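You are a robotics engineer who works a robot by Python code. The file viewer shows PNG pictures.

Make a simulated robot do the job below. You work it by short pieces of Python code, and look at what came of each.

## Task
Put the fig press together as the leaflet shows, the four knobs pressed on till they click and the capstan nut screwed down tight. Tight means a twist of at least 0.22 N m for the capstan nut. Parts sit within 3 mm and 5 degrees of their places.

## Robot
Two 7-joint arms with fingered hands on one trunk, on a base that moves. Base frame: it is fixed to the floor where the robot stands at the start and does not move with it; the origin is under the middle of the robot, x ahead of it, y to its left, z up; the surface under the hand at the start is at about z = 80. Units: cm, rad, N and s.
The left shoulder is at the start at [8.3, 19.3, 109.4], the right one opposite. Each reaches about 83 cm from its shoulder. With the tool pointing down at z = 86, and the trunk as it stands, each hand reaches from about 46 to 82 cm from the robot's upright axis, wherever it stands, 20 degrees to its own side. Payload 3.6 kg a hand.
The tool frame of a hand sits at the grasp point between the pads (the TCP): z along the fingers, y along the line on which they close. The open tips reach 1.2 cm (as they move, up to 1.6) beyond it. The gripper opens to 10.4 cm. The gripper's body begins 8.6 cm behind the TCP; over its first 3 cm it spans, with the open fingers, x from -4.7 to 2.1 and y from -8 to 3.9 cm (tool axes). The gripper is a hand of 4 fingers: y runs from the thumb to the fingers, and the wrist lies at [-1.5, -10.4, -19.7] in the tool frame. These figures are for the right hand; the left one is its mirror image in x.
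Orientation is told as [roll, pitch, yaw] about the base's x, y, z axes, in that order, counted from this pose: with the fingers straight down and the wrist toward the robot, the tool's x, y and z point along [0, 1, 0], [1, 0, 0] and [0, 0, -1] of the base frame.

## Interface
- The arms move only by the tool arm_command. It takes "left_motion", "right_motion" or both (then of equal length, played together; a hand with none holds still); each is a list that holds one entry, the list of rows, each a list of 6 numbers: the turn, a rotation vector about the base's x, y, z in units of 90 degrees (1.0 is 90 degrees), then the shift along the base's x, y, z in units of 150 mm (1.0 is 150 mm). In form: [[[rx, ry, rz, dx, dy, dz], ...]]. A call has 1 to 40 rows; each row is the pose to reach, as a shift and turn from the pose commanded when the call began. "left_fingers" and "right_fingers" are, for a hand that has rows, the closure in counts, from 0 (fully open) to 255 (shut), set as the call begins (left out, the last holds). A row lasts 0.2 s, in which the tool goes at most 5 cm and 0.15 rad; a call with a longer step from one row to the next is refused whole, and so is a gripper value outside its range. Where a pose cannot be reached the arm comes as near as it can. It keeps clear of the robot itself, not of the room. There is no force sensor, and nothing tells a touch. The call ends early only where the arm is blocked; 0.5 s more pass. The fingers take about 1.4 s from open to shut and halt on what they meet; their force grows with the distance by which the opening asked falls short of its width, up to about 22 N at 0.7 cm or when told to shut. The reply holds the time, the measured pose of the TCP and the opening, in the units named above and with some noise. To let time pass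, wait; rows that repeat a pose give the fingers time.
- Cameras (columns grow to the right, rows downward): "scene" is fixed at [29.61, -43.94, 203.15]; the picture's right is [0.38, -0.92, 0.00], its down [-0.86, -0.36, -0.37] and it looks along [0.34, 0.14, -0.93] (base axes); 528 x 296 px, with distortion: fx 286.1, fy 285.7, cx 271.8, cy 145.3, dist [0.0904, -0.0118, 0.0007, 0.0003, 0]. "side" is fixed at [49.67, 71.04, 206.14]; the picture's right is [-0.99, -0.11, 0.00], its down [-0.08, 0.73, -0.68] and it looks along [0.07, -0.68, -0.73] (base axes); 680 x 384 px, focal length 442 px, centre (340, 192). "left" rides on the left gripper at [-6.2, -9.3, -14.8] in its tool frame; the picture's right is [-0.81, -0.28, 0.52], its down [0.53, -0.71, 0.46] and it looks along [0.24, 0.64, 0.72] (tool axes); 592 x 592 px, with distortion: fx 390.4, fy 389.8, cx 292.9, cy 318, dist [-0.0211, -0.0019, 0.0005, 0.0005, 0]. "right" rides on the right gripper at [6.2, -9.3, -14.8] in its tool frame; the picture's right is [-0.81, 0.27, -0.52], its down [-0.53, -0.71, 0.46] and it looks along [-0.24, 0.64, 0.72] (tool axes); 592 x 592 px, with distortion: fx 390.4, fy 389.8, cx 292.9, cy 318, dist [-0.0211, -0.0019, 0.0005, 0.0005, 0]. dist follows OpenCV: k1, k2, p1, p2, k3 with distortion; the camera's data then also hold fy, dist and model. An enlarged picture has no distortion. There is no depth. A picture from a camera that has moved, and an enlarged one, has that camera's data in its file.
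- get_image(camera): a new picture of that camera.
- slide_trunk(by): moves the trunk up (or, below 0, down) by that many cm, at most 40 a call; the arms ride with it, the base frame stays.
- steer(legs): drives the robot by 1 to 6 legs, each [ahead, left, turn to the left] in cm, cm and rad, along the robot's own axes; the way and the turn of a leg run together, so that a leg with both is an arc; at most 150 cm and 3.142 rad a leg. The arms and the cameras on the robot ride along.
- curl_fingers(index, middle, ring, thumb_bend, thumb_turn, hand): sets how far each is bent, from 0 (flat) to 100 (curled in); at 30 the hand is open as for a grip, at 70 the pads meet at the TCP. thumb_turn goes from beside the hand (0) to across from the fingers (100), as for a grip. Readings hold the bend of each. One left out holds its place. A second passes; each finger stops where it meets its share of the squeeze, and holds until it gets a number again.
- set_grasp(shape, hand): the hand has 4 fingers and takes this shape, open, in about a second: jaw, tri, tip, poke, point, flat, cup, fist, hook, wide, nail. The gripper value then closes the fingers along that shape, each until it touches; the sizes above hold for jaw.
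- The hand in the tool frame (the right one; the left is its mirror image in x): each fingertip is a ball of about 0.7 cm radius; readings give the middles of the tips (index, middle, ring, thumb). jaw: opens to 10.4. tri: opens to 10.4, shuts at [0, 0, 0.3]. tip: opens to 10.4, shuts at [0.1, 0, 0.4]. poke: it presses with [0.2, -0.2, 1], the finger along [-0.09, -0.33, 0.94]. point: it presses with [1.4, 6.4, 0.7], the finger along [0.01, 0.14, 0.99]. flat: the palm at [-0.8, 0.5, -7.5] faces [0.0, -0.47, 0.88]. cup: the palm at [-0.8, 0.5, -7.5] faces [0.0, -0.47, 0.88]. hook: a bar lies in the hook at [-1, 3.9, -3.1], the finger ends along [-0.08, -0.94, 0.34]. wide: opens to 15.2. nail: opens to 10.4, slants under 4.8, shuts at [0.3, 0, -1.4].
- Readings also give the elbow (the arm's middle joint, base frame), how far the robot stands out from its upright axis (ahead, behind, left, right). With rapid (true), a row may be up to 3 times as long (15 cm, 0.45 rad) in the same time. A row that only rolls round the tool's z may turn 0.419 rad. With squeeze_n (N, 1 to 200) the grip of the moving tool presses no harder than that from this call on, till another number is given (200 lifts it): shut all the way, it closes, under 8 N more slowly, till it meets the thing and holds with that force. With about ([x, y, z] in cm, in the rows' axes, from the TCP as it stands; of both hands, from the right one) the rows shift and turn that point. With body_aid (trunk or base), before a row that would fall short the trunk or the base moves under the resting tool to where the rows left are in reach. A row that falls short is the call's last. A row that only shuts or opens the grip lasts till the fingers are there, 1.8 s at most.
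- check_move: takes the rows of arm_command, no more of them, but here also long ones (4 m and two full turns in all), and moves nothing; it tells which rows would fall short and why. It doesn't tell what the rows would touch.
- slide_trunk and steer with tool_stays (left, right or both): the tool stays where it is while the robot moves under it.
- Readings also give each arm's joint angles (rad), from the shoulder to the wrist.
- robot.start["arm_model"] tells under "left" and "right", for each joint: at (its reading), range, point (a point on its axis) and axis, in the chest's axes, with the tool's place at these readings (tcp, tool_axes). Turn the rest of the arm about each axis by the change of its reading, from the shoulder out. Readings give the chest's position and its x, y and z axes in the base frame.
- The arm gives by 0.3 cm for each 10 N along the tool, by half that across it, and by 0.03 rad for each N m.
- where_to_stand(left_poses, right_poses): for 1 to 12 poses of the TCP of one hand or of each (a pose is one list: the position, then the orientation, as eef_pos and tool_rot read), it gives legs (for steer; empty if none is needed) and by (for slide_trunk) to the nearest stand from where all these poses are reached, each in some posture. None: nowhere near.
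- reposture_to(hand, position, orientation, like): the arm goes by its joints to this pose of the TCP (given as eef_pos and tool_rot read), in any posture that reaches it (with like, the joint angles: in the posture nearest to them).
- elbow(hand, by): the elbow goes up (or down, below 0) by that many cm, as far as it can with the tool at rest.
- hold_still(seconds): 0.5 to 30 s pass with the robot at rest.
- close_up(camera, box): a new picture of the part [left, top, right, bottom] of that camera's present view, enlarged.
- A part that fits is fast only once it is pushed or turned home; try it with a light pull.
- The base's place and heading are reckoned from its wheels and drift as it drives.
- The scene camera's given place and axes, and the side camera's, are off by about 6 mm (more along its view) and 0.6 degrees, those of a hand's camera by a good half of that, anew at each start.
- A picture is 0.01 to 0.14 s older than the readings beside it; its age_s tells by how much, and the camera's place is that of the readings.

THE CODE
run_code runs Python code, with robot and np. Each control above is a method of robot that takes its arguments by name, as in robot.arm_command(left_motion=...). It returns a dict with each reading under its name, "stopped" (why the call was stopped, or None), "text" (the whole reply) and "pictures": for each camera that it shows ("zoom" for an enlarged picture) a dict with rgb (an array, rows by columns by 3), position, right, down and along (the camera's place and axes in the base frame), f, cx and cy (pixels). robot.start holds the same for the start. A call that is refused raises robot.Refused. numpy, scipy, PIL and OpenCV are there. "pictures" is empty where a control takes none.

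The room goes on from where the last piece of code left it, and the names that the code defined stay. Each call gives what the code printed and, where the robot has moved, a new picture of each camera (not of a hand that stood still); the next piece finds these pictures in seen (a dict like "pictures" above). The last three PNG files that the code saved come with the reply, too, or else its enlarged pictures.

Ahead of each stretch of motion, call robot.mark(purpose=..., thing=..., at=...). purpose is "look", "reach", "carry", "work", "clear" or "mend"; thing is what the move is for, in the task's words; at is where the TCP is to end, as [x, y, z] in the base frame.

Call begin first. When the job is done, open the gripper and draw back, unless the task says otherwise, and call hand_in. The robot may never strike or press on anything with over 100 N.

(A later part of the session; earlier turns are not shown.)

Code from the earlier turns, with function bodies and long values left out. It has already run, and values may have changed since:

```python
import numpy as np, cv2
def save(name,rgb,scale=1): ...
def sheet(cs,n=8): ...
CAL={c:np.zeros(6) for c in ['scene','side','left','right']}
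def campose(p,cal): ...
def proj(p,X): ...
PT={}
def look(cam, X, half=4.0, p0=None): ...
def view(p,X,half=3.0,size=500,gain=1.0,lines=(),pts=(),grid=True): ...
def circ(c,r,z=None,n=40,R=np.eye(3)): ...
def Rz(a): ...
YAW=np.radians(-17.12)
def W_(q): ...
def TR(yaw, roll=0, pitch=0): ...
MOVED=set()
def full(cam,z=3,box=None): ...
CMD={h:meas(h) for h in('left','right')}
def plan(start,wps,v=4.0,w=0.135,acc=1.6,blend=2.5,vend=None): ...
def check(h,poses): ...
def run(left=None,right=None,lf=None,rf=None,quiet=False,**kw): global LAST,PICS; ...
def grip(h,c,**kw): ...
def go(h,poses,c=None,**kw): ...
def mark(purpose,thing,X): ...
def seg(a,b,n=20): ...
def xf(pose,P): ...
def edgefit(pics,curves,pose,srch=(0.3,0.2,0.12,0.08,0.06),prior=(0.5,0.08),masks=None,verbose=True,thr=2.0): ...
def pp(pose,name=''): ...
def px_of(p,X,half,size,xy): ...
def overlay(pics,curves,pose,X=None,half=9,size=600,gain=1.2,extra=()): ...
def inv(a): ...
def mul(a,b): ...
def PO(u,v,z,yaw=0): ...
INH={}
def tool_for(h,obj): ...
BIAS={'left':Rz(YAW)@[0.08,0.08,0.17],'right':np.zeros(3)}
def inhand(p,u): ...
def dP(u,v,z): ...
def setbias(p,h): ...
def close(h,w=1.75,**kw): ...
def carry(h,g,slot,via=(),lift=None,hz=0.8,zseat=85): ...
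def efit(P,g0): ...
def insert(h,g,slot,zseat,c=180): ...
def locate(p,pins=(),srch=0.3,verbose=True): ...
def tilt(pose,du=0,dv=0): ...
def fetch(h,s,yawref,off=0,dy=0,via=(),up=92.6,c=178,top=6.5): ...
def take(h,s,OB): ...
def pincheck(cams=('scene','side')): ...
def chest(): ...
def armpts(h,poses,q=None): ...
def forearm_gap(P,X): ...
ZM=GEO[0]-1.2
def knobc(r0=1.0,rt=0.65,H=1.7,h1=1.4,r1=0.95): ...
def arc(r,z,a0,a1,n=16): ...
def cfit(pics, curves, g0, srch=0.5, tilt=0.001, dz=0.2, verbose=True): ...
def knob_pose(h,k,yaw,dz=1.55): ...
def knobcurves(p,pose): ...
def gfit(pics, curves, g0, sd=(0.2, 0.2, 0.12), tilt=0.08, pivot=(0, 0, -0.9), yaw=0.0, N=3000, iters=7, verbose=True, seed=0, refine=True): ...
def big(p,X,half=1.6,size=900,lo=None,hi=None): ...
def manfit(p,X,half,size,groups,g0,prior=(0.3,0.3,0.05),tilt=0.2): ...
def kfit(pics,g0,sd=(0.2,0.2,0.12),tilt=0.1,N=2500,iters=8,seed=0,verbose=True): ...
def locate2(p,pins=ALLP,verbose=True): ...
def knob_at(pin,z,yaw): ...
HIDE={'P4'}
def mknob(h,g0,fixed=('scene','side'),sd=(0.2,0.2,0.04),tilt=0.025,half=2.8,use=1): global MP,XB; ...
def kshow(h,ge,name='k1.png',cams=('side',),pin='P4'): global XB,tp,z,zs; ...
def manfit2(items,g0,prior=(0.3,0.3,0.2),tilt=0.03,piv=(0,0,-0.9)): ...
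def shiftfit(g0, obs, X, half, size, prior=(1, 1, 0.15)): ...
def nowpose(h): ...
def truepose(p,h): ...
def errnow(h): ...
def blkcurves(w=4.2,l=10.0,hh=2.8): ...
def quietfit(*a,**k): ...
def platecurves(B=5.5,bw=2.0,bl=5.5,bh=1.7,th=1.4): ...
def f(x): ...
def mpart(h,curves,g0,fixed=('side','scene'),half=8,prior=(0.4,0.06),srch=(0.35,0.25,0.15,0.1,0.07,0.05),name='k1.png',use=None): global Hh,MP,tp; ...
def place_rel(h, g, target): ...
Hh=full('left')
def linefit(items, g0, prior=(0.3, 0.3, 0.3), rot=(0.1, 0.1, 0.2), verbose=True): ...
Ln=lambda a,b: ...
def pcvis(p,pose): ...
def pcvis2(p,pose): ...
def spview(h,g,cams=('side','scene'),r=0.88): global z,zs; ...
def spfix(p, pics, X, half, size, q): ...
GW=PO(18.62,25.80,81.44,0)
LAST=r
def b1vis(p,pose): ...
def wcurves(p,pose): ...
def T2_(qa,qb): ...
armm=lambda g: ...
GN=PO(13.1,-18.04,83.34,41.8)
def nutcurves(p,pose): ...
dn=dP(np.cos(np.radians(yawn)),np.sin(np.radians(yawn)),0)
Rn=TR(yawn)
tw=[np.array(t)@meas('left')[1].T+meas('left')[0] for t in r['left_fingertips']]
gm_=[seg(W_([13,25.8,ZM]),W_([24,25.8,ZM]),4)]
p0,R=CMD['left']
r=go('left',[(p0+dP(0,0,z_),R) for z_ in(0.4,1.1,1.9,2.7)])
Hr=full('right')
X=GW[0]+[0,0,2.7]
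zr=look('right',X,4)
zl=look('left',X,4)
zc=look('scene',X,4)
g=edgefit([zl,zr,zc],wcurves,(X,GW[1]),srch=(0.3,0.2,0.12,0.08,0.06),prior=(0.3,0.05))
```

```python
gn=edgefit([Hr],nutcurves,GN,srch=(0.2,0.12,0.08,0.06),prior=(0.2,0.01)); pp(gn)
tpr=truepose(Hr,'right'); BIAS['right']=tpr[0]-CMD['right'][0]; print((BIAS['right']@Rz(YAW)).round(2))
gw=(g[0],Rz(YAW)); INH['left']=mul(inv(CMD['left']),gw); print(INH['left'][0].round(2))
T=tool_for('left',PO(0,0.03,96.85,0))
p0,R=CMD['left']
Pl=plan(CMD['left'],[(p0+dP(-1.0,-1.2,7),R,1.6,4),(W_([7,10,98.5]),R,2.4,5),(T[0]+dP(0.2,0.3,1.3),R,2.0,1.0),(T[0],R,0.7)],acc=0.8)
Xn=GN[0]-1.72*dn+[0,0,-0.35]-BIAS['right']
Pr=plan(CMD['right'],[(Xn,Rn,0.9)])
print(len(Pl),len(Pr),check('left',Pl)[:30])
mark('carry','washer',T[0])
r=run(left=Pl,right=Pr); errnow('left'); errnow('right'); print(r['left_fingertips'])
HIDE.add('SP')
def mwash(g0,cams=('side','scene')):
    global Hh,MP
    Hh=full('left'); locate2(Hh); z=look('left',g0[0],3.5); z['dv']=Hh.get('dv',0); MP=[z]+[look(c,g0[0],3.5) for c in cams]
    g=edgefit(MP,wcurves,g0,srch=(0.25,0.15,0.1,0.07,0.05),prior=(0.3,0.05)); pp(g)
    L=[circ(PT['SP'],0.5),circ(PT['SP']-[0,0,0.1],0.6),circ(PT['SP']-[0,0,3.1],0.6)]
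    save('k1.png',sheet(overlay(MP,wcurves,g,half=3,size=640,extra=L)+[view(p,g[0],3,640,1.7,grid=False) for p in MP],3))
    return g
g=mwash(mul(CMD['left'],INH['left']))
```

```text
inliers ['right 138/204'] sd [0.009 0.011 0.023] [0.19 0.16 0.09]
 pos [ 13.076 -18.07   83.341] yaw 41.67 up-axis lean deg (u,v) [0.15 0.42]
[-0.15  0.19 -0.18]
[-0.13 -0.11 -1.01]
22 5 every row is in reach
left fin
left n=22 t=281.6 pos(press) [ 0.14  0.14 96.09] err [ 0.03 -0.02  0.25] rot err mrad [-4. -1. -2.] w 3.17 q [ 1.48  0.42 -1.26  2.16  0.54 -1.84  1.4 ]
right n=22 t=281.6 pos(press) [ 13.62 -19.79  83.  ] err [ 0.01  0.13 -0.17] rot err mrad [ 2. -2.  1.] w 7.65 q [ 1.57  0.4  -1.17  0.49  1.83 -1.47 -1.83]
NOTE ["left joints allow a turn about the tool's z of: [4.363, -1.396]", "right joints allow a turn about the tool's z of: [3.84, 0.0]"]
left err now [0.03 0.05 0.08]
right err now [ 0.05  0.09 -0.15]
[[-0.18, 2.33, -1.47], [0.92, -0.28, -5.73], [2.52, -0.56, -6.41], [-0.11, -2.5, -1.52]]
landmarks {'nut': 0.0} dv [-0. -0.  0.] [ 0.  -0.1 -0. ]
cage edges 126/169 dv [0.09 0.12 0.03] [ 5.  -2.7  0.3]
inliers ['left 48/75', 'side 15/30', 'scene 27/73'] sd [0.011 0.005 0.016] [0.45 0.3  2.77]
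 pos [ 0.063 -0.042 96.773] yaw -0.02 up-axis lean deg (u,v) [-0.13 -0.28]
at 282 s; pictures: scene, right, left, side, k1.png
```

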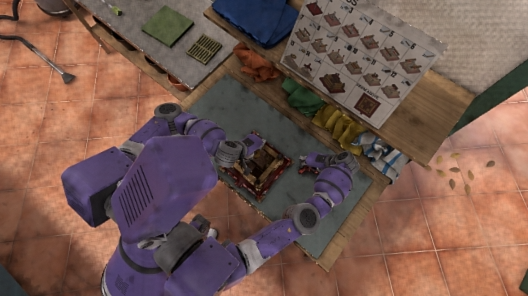

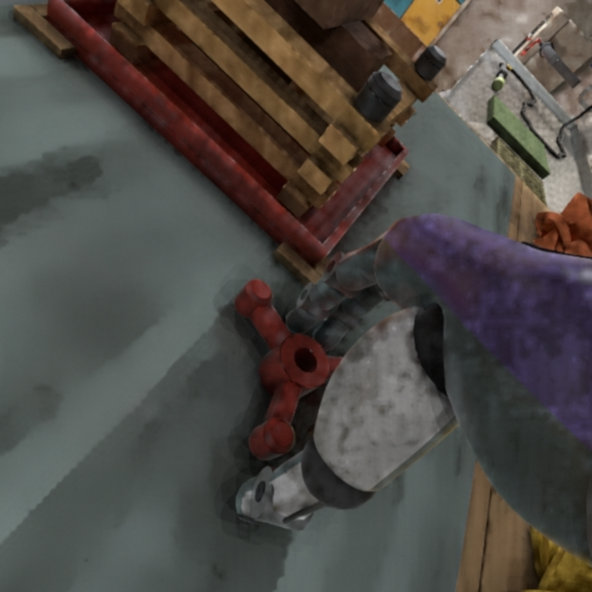

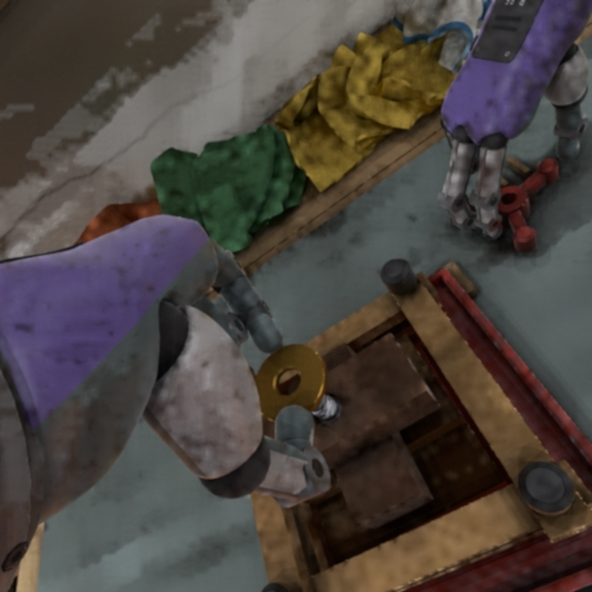

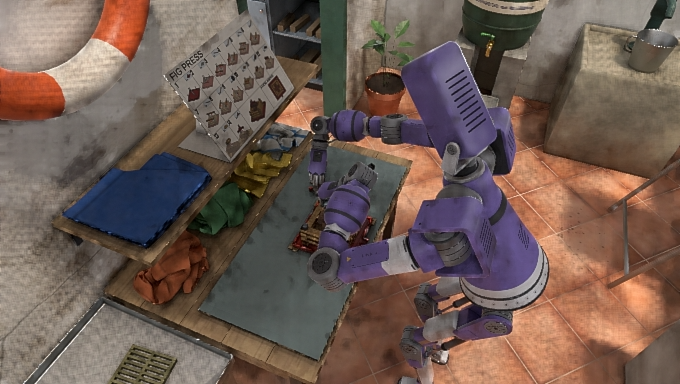

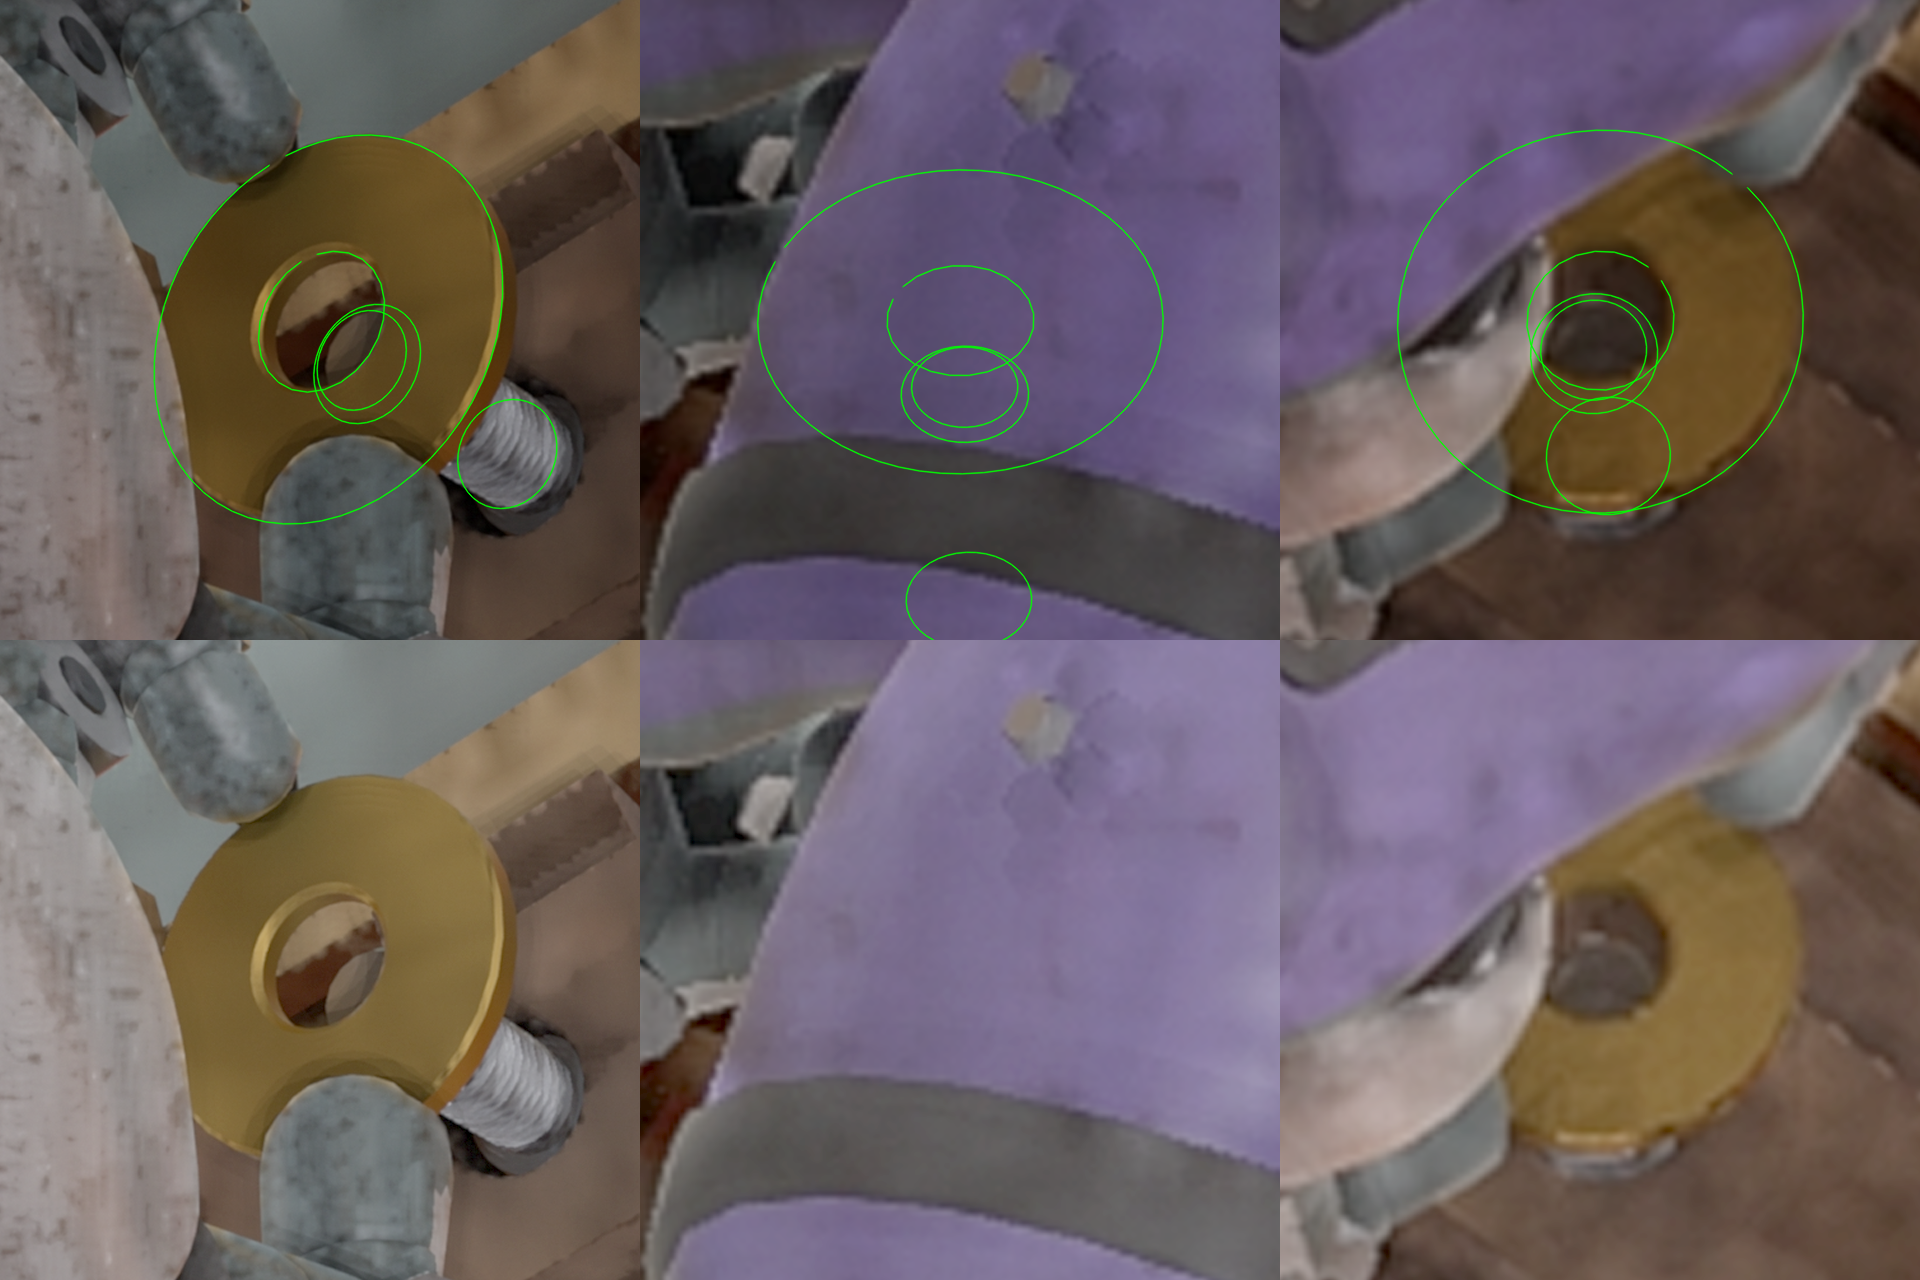

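```python
z=MP[0]; zc=MP[2]; XW=g[0].copy()
q0=(proj(z,PT['SP'])-proj(z,XW)); C,R=campose(z,CAL['left']); sc=640/(2*z['f']*3/((XW-C)@R)[2]); qm=q0*sc+320; print(qm)
it_h=[(circ([0,0,-0.07],1.9,n=90),[(365,135),(430,152),(200,240),(163,300),(240,515)]),(circ([0,0,0],0.76,n=60),[(251,330),(335,243)]),(circ([0,0,-0.07],0.68,n=60),[(385,305),(340,385)]),(circ([0,0,-0.3],0.68,n=60),[(276,330),(350,263)]),(circ([0,0,-0.3],1.9,n=90),[(517,290),(480,420)])]
it_s=[(circ([0,0,-0.05],0.68,n=60),[(390,310),(328,380)]),(circ([0,0,-0.1],1.9,n=90),[(522,310),(450,462)]),(circ([0,0,-0.3],1.9,n=90),[(325,510)])]
# convert the picked pixels before the camera is shifted
def shifted(p,dq):
    p2=dict(p); spfix(p2,[p2],XW,3,640,qm+np.array(dq)); return p2
pxs=lambda p,gr:[(M,[px_of(p,XW,3,640,a) for a in pts]) for M,pts in gr]
def linefit_raw(items,g0,prior=(0.3,0.3,0.3),rot=(0.1,0.1,0.2)):
    global px_of
    old=px_of; px_of=lambda p,X,h,s,a:a
    try: return linefit([(p,XW,0,0,sg,gr) for p,sg,gr in items],g0,prior,rot)
    finally: px_of=old
ih,is_=pxs(z,it_h),pxs(zc,it_s); z2=shifted(z,(9,1))
g=linefit_raw([(z2,0.015,ih),(zc,0.04,is_)],(XW,Rz(YAW)),rot=(0.03,0.03,0.001))
```

```text
[360.688 359.261]
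camera shift [-0.09 -0.01  0.  ]
 pos [ 0.093  0.024 96.847] yaw -0.00 up-axis lean deg (u,v) [-0.09 -0.44]
res [ 1.1 -0.4 -1.3  3.1  0.2 -0.3  0.1 -0.4  0.6 -0.1 -0.2  0.7 -0.6  0.2 -0.   0.6  0.8 -0.8  0.2  0.2  0.2  0.2 -0.1  0. ]
at 282 s; pictures: none, as the robot has not moved
```

```python
p0,R=CMD['left']
p1=p0+dP(-0.09,0.01,-0.35); p2=p0+dP(-0.09,0.01,-1.6)
mark('carry','washer',p0+dP(-0.09,0,-3))
r=go('left',plan(CMD['left'],[(p1,R,0.3,0.05),(p2,R,0.3)])); errnow('left'); print(r['left_fingertips'])
g=mwash((g[0]+p2-p0,g[1]))
```

```text
left n=6 t=283.2 pos(press) [ 0.16  0.33 94.37] err [0.13 0.15 0.13] rot err mrad [-4. -1. -2.] w 3.17 q [ 1.44  0.43 -1.28  2.15  0.5  -1.81  1.41]
NOTE ["left joints allow a turn about the tool's z of: [4.363, -1.396]"]
left err now [0.04 0.13 0.05]
[[-0.18, 2.17, -1.39], [0.92, -0.28, -5.73], [2.52, -0.56, -6.41], [-0.11, -2.5, -1.52]]
landmarks {'nut': 0.1} dv [ 0.04  0.   -0.02] [0.1 0.7 0.2]
cage edges 122/168 dv [0.23 0.09 0.01] [ 5.7 -5.1  2.8]
inliers ['left 49/64', 'side 18/35', 'scene 31/73'] sd [0.01  0.005 0.014] [0.43 0.31 2.79]
 pos [-0.001 -0.057 95.094] yaw 0.06 up-axis lean deg (u,v) [-0.2  -0.61]
at 283 s; pictures: scene, left, side, k1.png
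```

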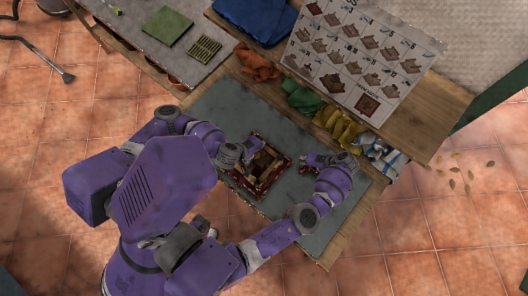

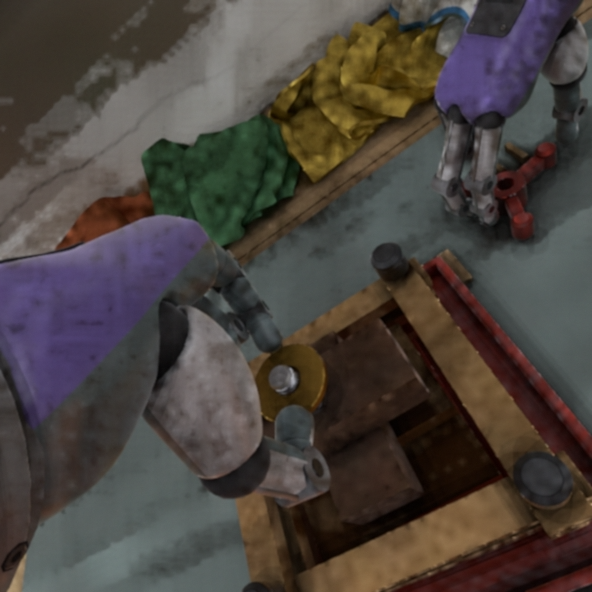

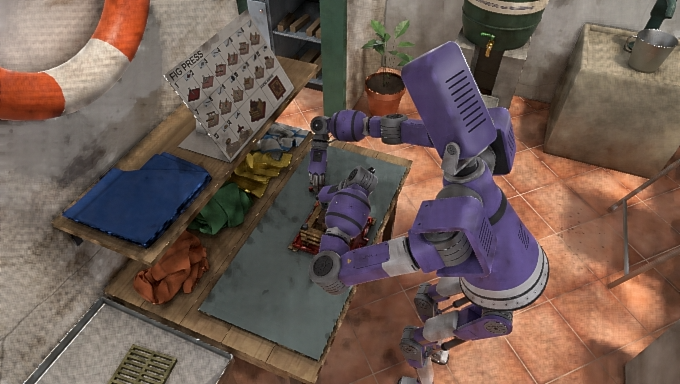

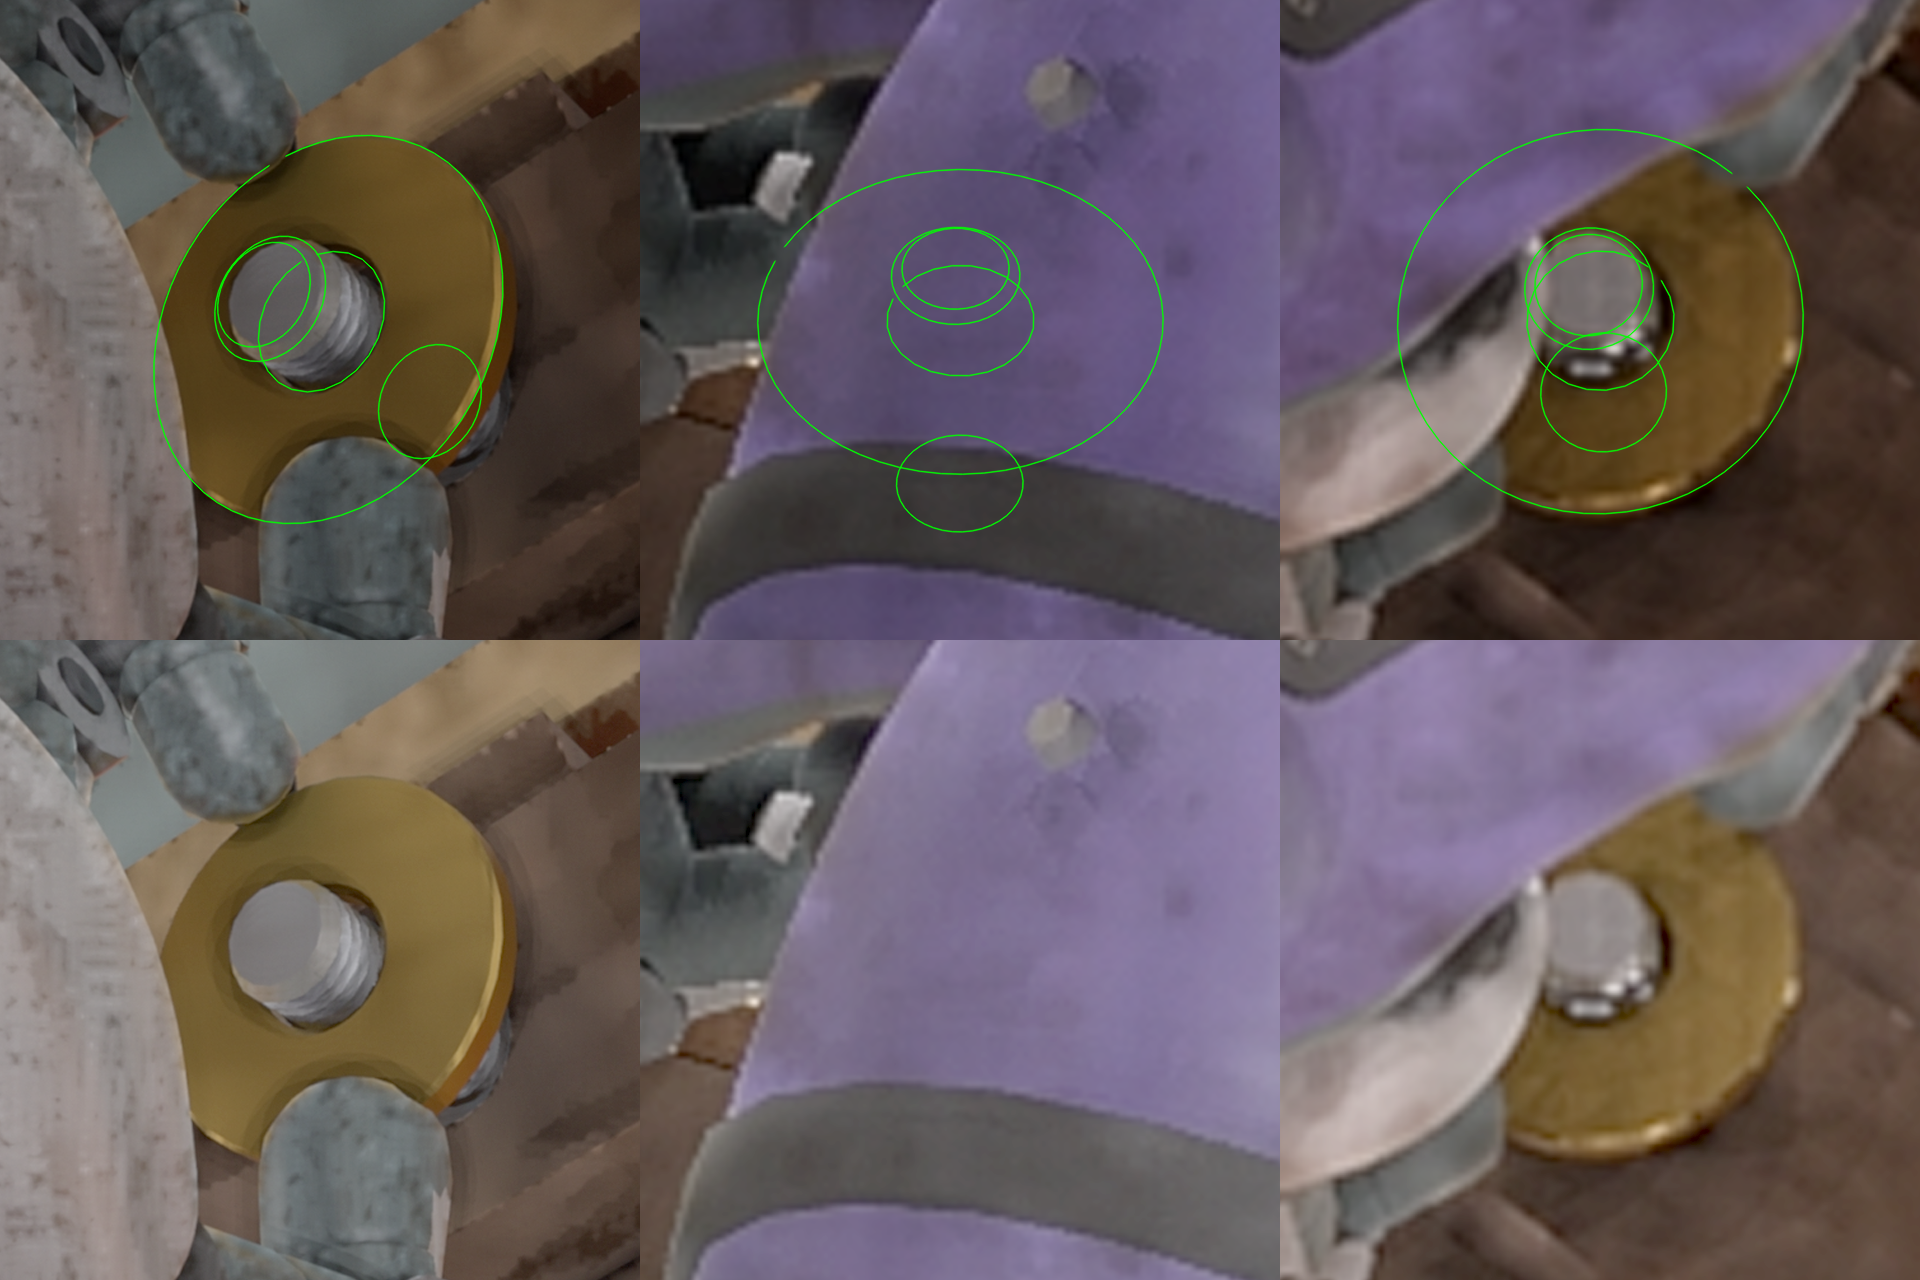

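```python
gw=PO(0,0.03,95.13,0)
def lean_t(z_,deg): return place_rel('left',gw,tilt(PO(0,0.03,z_,0),0,deg))
T1=lean_t(94.8,8); T2=lean_t(93.85,10)
print(Rz(-YAW)@T2[1][:,2])
mark('carry','washer',T2[0])
r=go('left',plan(CMD['left'],[(T1[0],T1[1],0.5,0.3),(T2[0],T2[1],0.4)],w=0.6)); errnow('left'); print(r['left_fingertips'])
g=mwash(tilt(PO(0,0.03,93.85,0),0,10))
```

```text
[ 0.    -0.174 -0.985]
left n=4 t=284.4 pos(press) [ 0.05  0.12 93.25] err [0.03 0.1  0.3 ] rot err mrad [ 1. -1. -2.] w 3.17 q [ 1.35  0.53 -1.23  2.19  0.47 -1.62  1.44]
NOTE ["left joints allow a turn about the tool's z of: [4.189, -1.571]"]
left err now [ 0.01 -0.02  0.17]
[[-0.18, 2.17, -1.39], [0.92, -0.28, -5.73], [2.52, -0.56, -6.41], [-0.11, -2.5, -1.52]]
landmarks {'nut': 0.1} dv [-0.02 -0.04 -0.  ] [ 0.6 -0.3 -0.3]
cage edges 120/160 dv [0.01 0.04 0.04] [ 4.7 -0.8 -1.7]
inliers ['left 32/60', 'side 29/58', 'scene 42/77'] sd [0.008 0.005 0.014] [0.49 0.62 2.74]
 pos [ 0.057 -0.063 93.861] yaw 0.13 up-axis lean deg (u,v) [-2.61  8.44]
at 284 s; pictures: scene, left, side, k1.png
```

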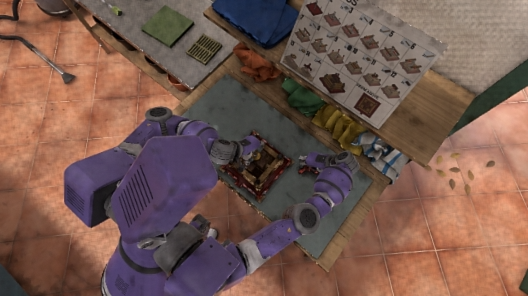

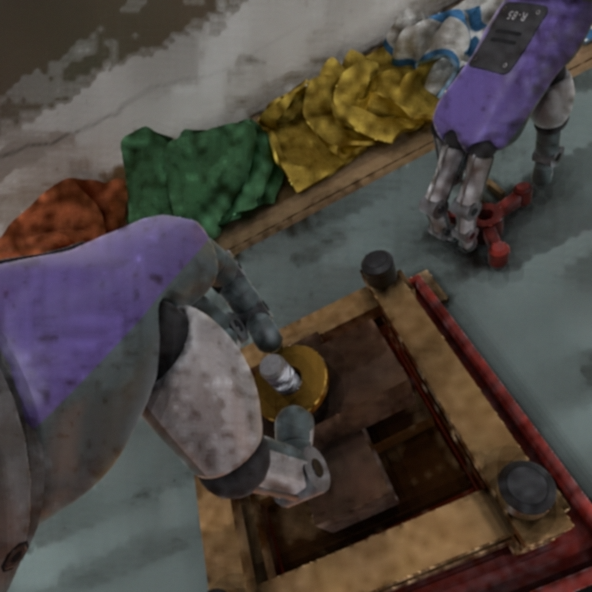

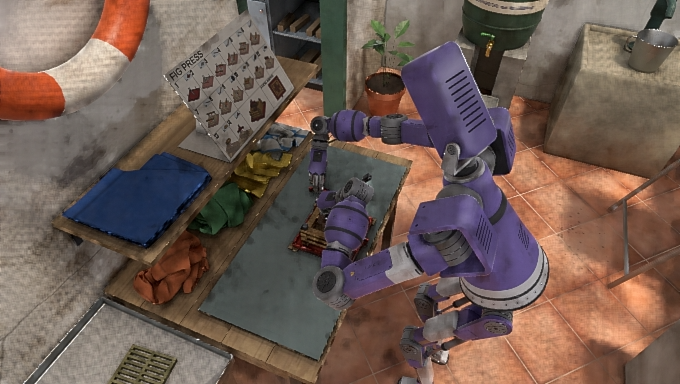

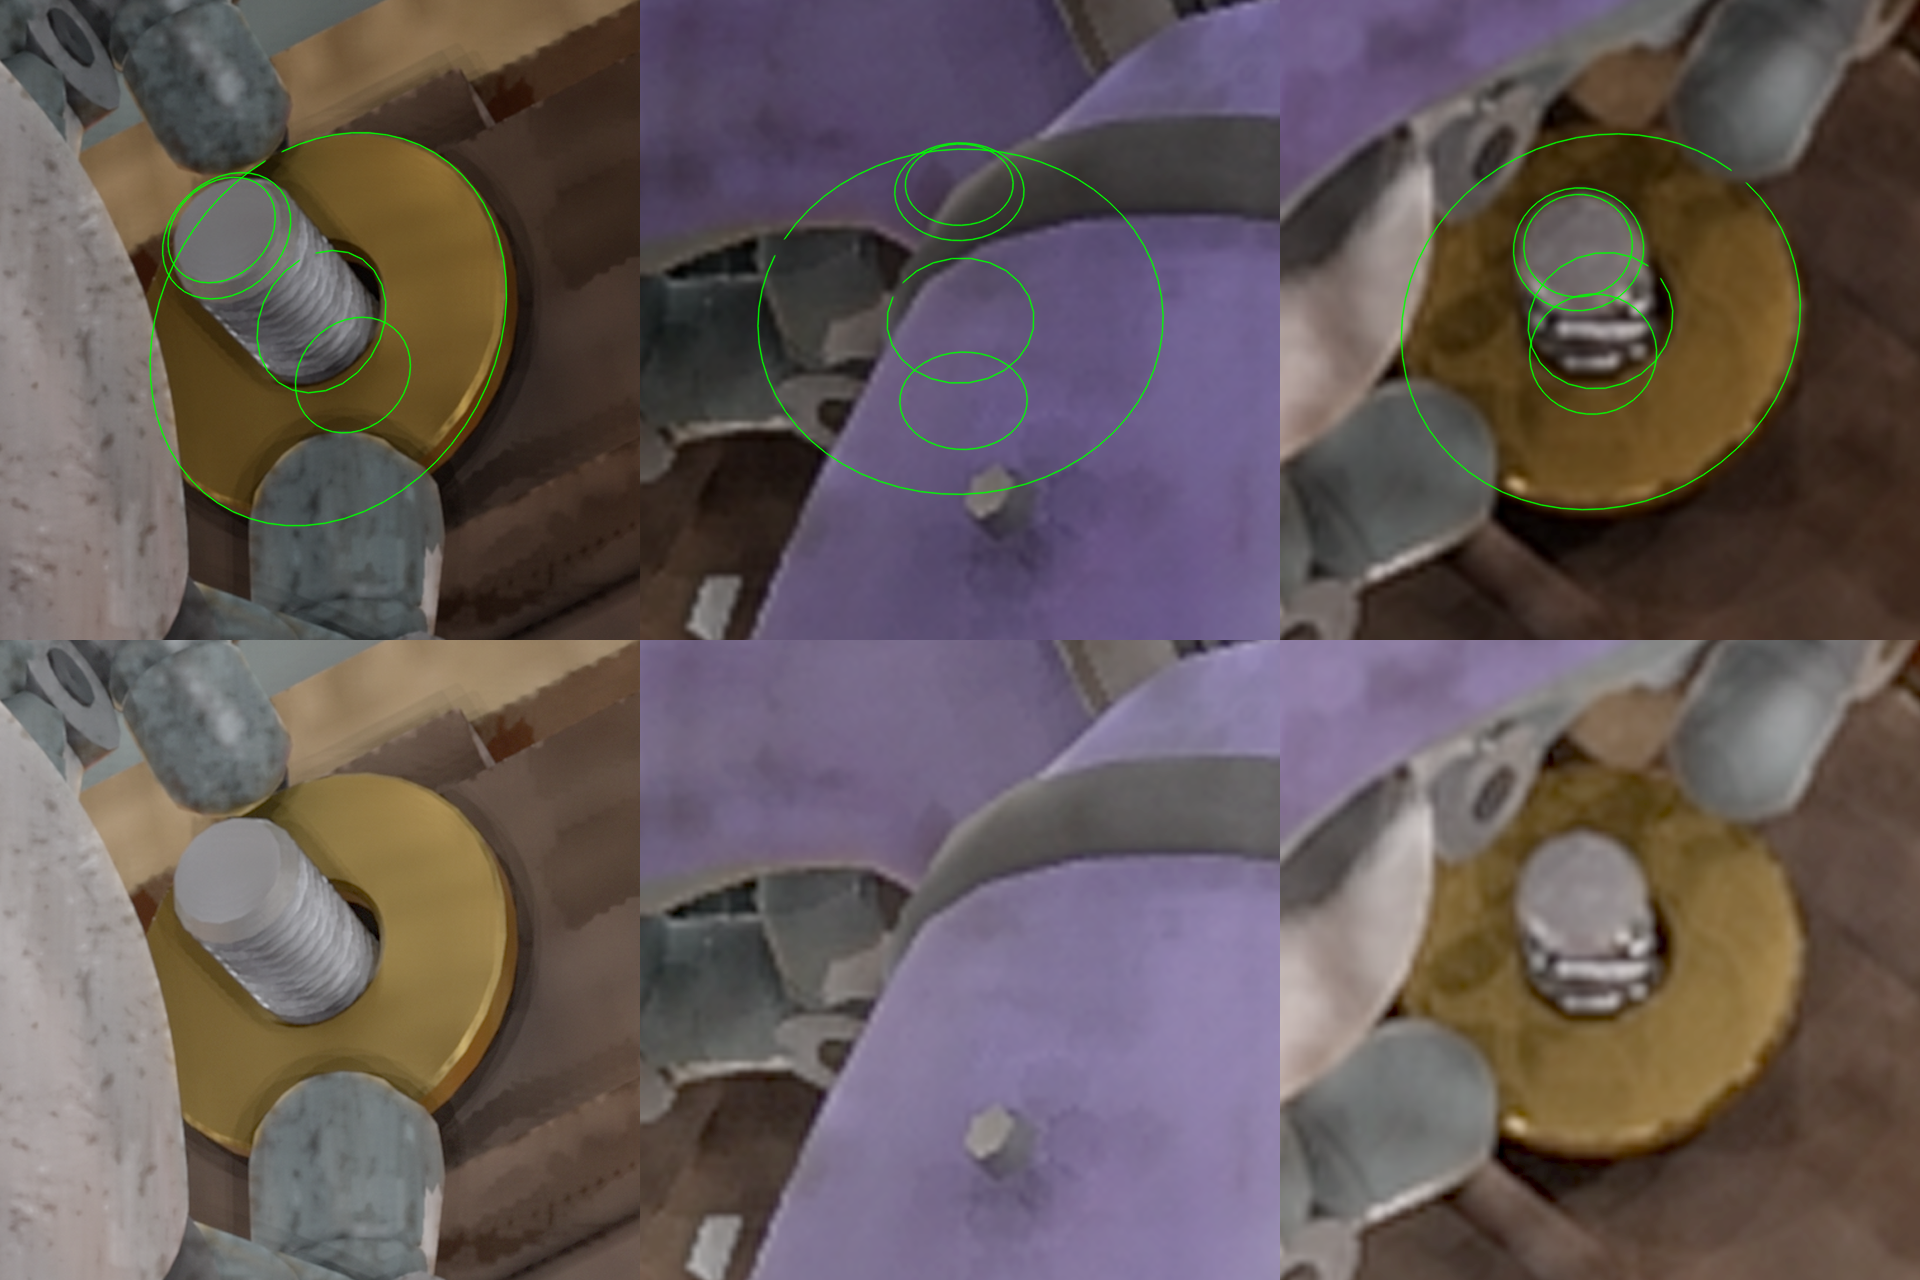

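```python
p0,R=CMD['left']
r=go('left',[(p0+dP(0,0,-0.3),R)])
p0,R=CMD['left']
Xpark=W_([1,24,94]); Rpark=TR(-75)
mark('clear','washer',Xpark)
Pl=[(p0,R),(p0+dP(0,0,0.1),R),(p0+dP(0,0.05,0.3),R)]+plan((p0+dP(0,0.05,0.3),R),[(p0+dP(0,1.0,5.0),R,2.0,1.5),(W_([0.5,12,99]),TR(-30,-5),3.5,5),(Xpark,Rpark,3.5)],acc=1.6,w=0.14)
print(len(Pl),check('left',Pl)[:30])
r=go('left',Pl,c=125,squeeze_n=200)
mark('reach','capstan nut',CMD['right'][0])
r=grip('right',255,squeeze_n=12); print(r['right_fingertips']); errnow('right')
MOVED.add('nut')
g=mpart('right',nutcurves,GN,fixed=('scene','side'),half=6,srch=(0.3,0.2,0.12,0.08,0.06),prior=(0.3,0.05),use=[0,1,2])
Hl=full('left'); locate2(Hl); X=W_([0,0,93]); zl=look('left',X,7); zl['dv']=Hl.get('dv',0)
gws=PO(0,0.03,93.2,0)
save('k2.png',np.hstack([view(p,X,6.5,640,1.6,grid=False,lines=[xf(gws,c) for c in wcurves(p,gws)]) for p in(zl,look('scene',X,7),look('side',X,7))]))
```

```text
left n=1 t=285.1 pos(press) [ 0.02  0.03 92.92] err [-0.01  0.02  0.27] rot err mrad [ 1. -3. -2.] w 3.17 q [ 1.35  0.53 -1.25  2.18  0.47 -1.61  1.45]
NOTE ["left joints allow a turn about the tool's z of: [4.189, -1.571]"]
18 every row is in reach
left fin
left n=18 t=289.9 pos(press) [ 1.14 24.05 94.36] err [0.14 0.05 0.36] rot err mrad [-4.  4.  1.] w 5.31 q [ 1.35  1.18 -1.01  1.8   1.82 -1.13 -0.86]
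NOTE ["left joints allow a turn about the tool's z of: [2.618, -3.142]"]
right n=1 t=291.8 pos(press) [ 13.62 -19.77  82.99] err [ 0.01  0.15 -0.18] rot err mrad [ 2. -2.  1.] w 3.39 q [ 1.57  0.4  -1.17  0.5   1.83 -1.47 -1.82]
NOTE ["right joints allow a turn about the tool's z of: [3.84, 0.0]"]
[[0.73, 2.3, 0.3], [-0.78, 1.98, 0.25], [-2.52, -0.7, -6.11], [0.08, -1.46, 0.05]]
right err now [ 0.06  0.11 -0.17]
cage edges 87/101 dv [ 0.01 -0.07 -0.04] [ 2.1 -0.2  0.2]
hand offset [-0.01  0.15 -0.1 ]
inliers ['right 62/129', 'scene 73/186', 'side 84/185'] sd [0.005 0.005 0.006] [0.14 0.13 0.08]
 pos [ 13.113 -18.061  83.416] yaw 42.45 up-axis lean deg (u,v) [ 0.31 -0.11]
in hand [ 0.12  1.77 -0.34]
cage edges 202/225 dv [ 0.05 -0.15 -0.  ] [-5.3  0.2  1. ]
at 292 s; pictures: scene, right, left, side, k1.png, k2.png
```

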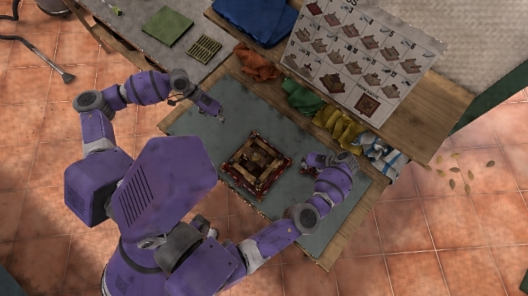

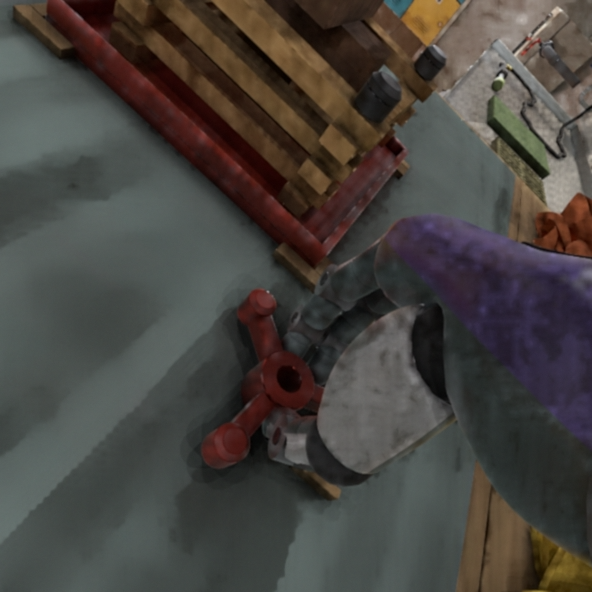

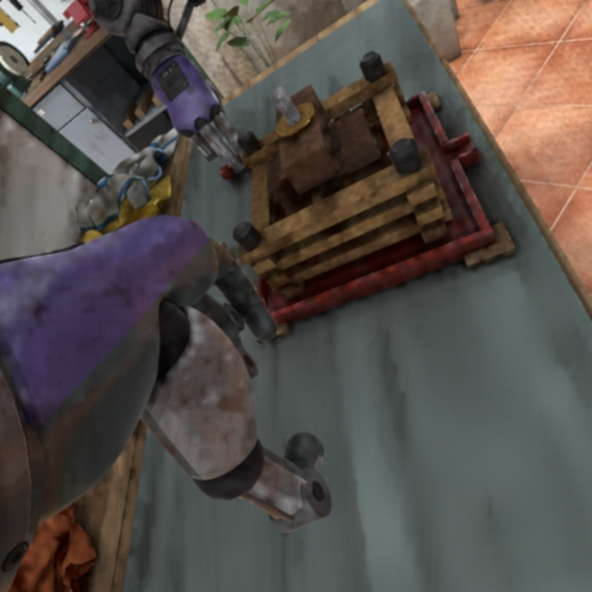

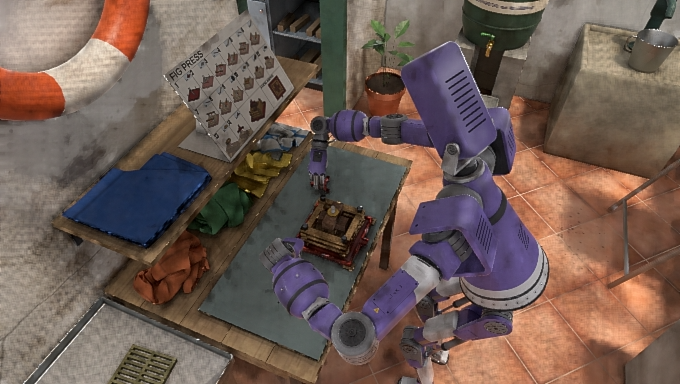

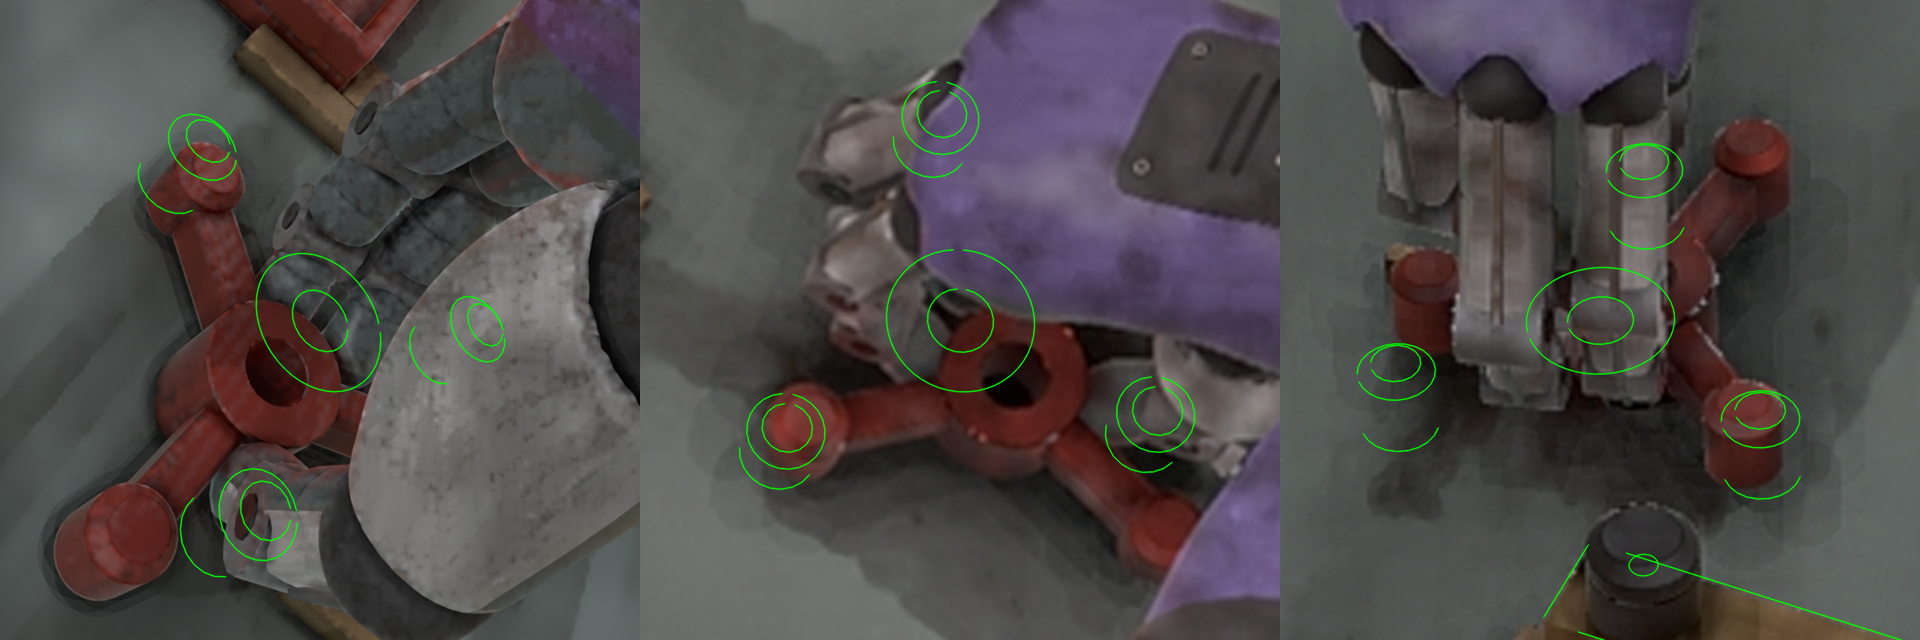

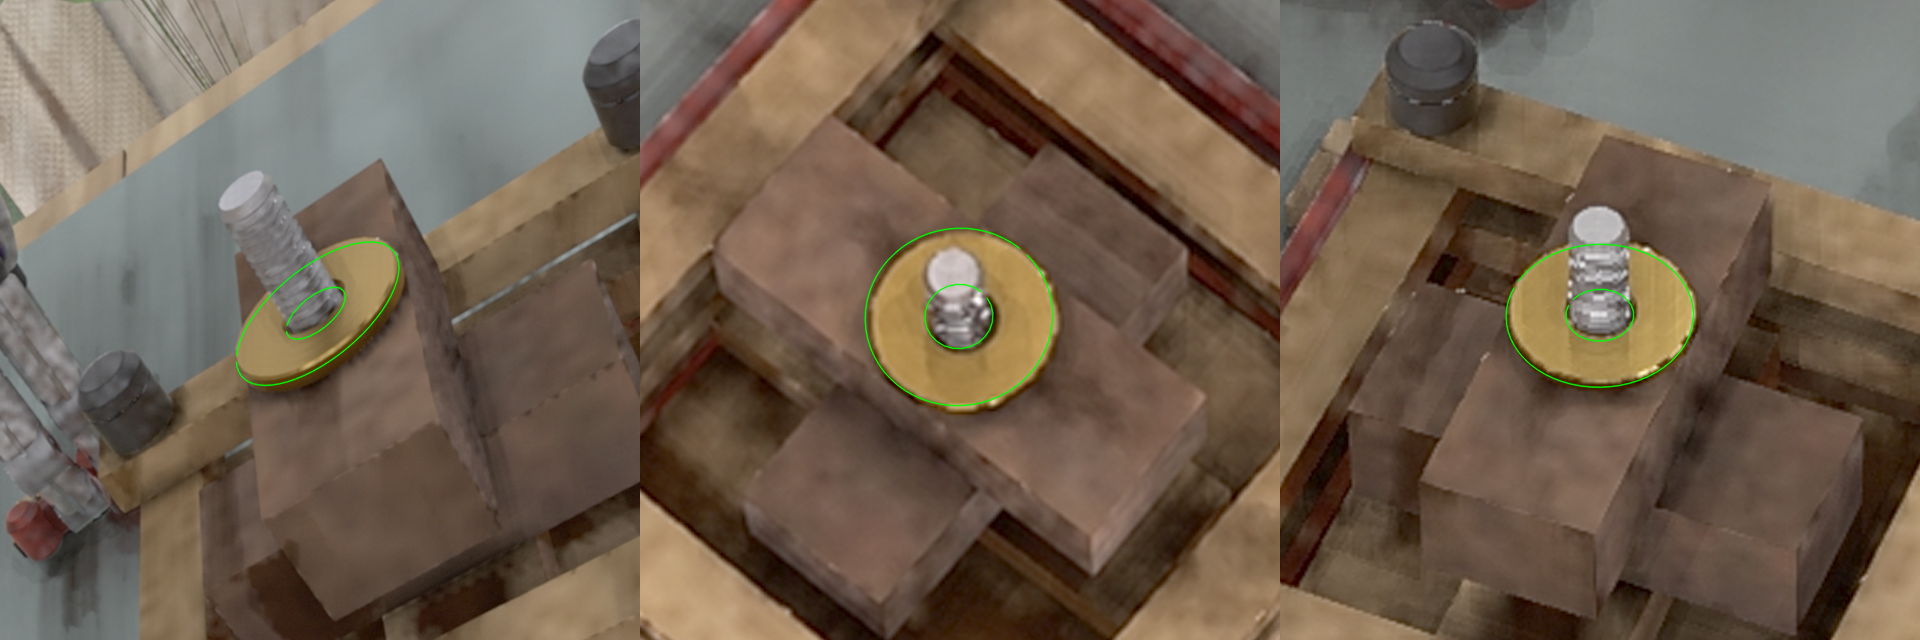

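```python
XN=W_([12.5,-19.3,83.2])
save('k1.png',view(MP[0],XN,6,1100,1.8,grid=False))
save('k2.png',np.hstack([view(p,XN,6,900,1.8,grid=False) for p in MP[1:]]))
print(LAST['right_fingertips'],LAST['right_bend'])
```

```text
[[0.73, 2.3, 0.3], [-0.78, 1.98, 0.25], [-2.52, -0.7, -6.11], [0.08, -1.46, 0.05]] [59.0, 62.0, 99.0, 60.0, 100.0]
at 292 s; pictures: k1.png, k2.png
```

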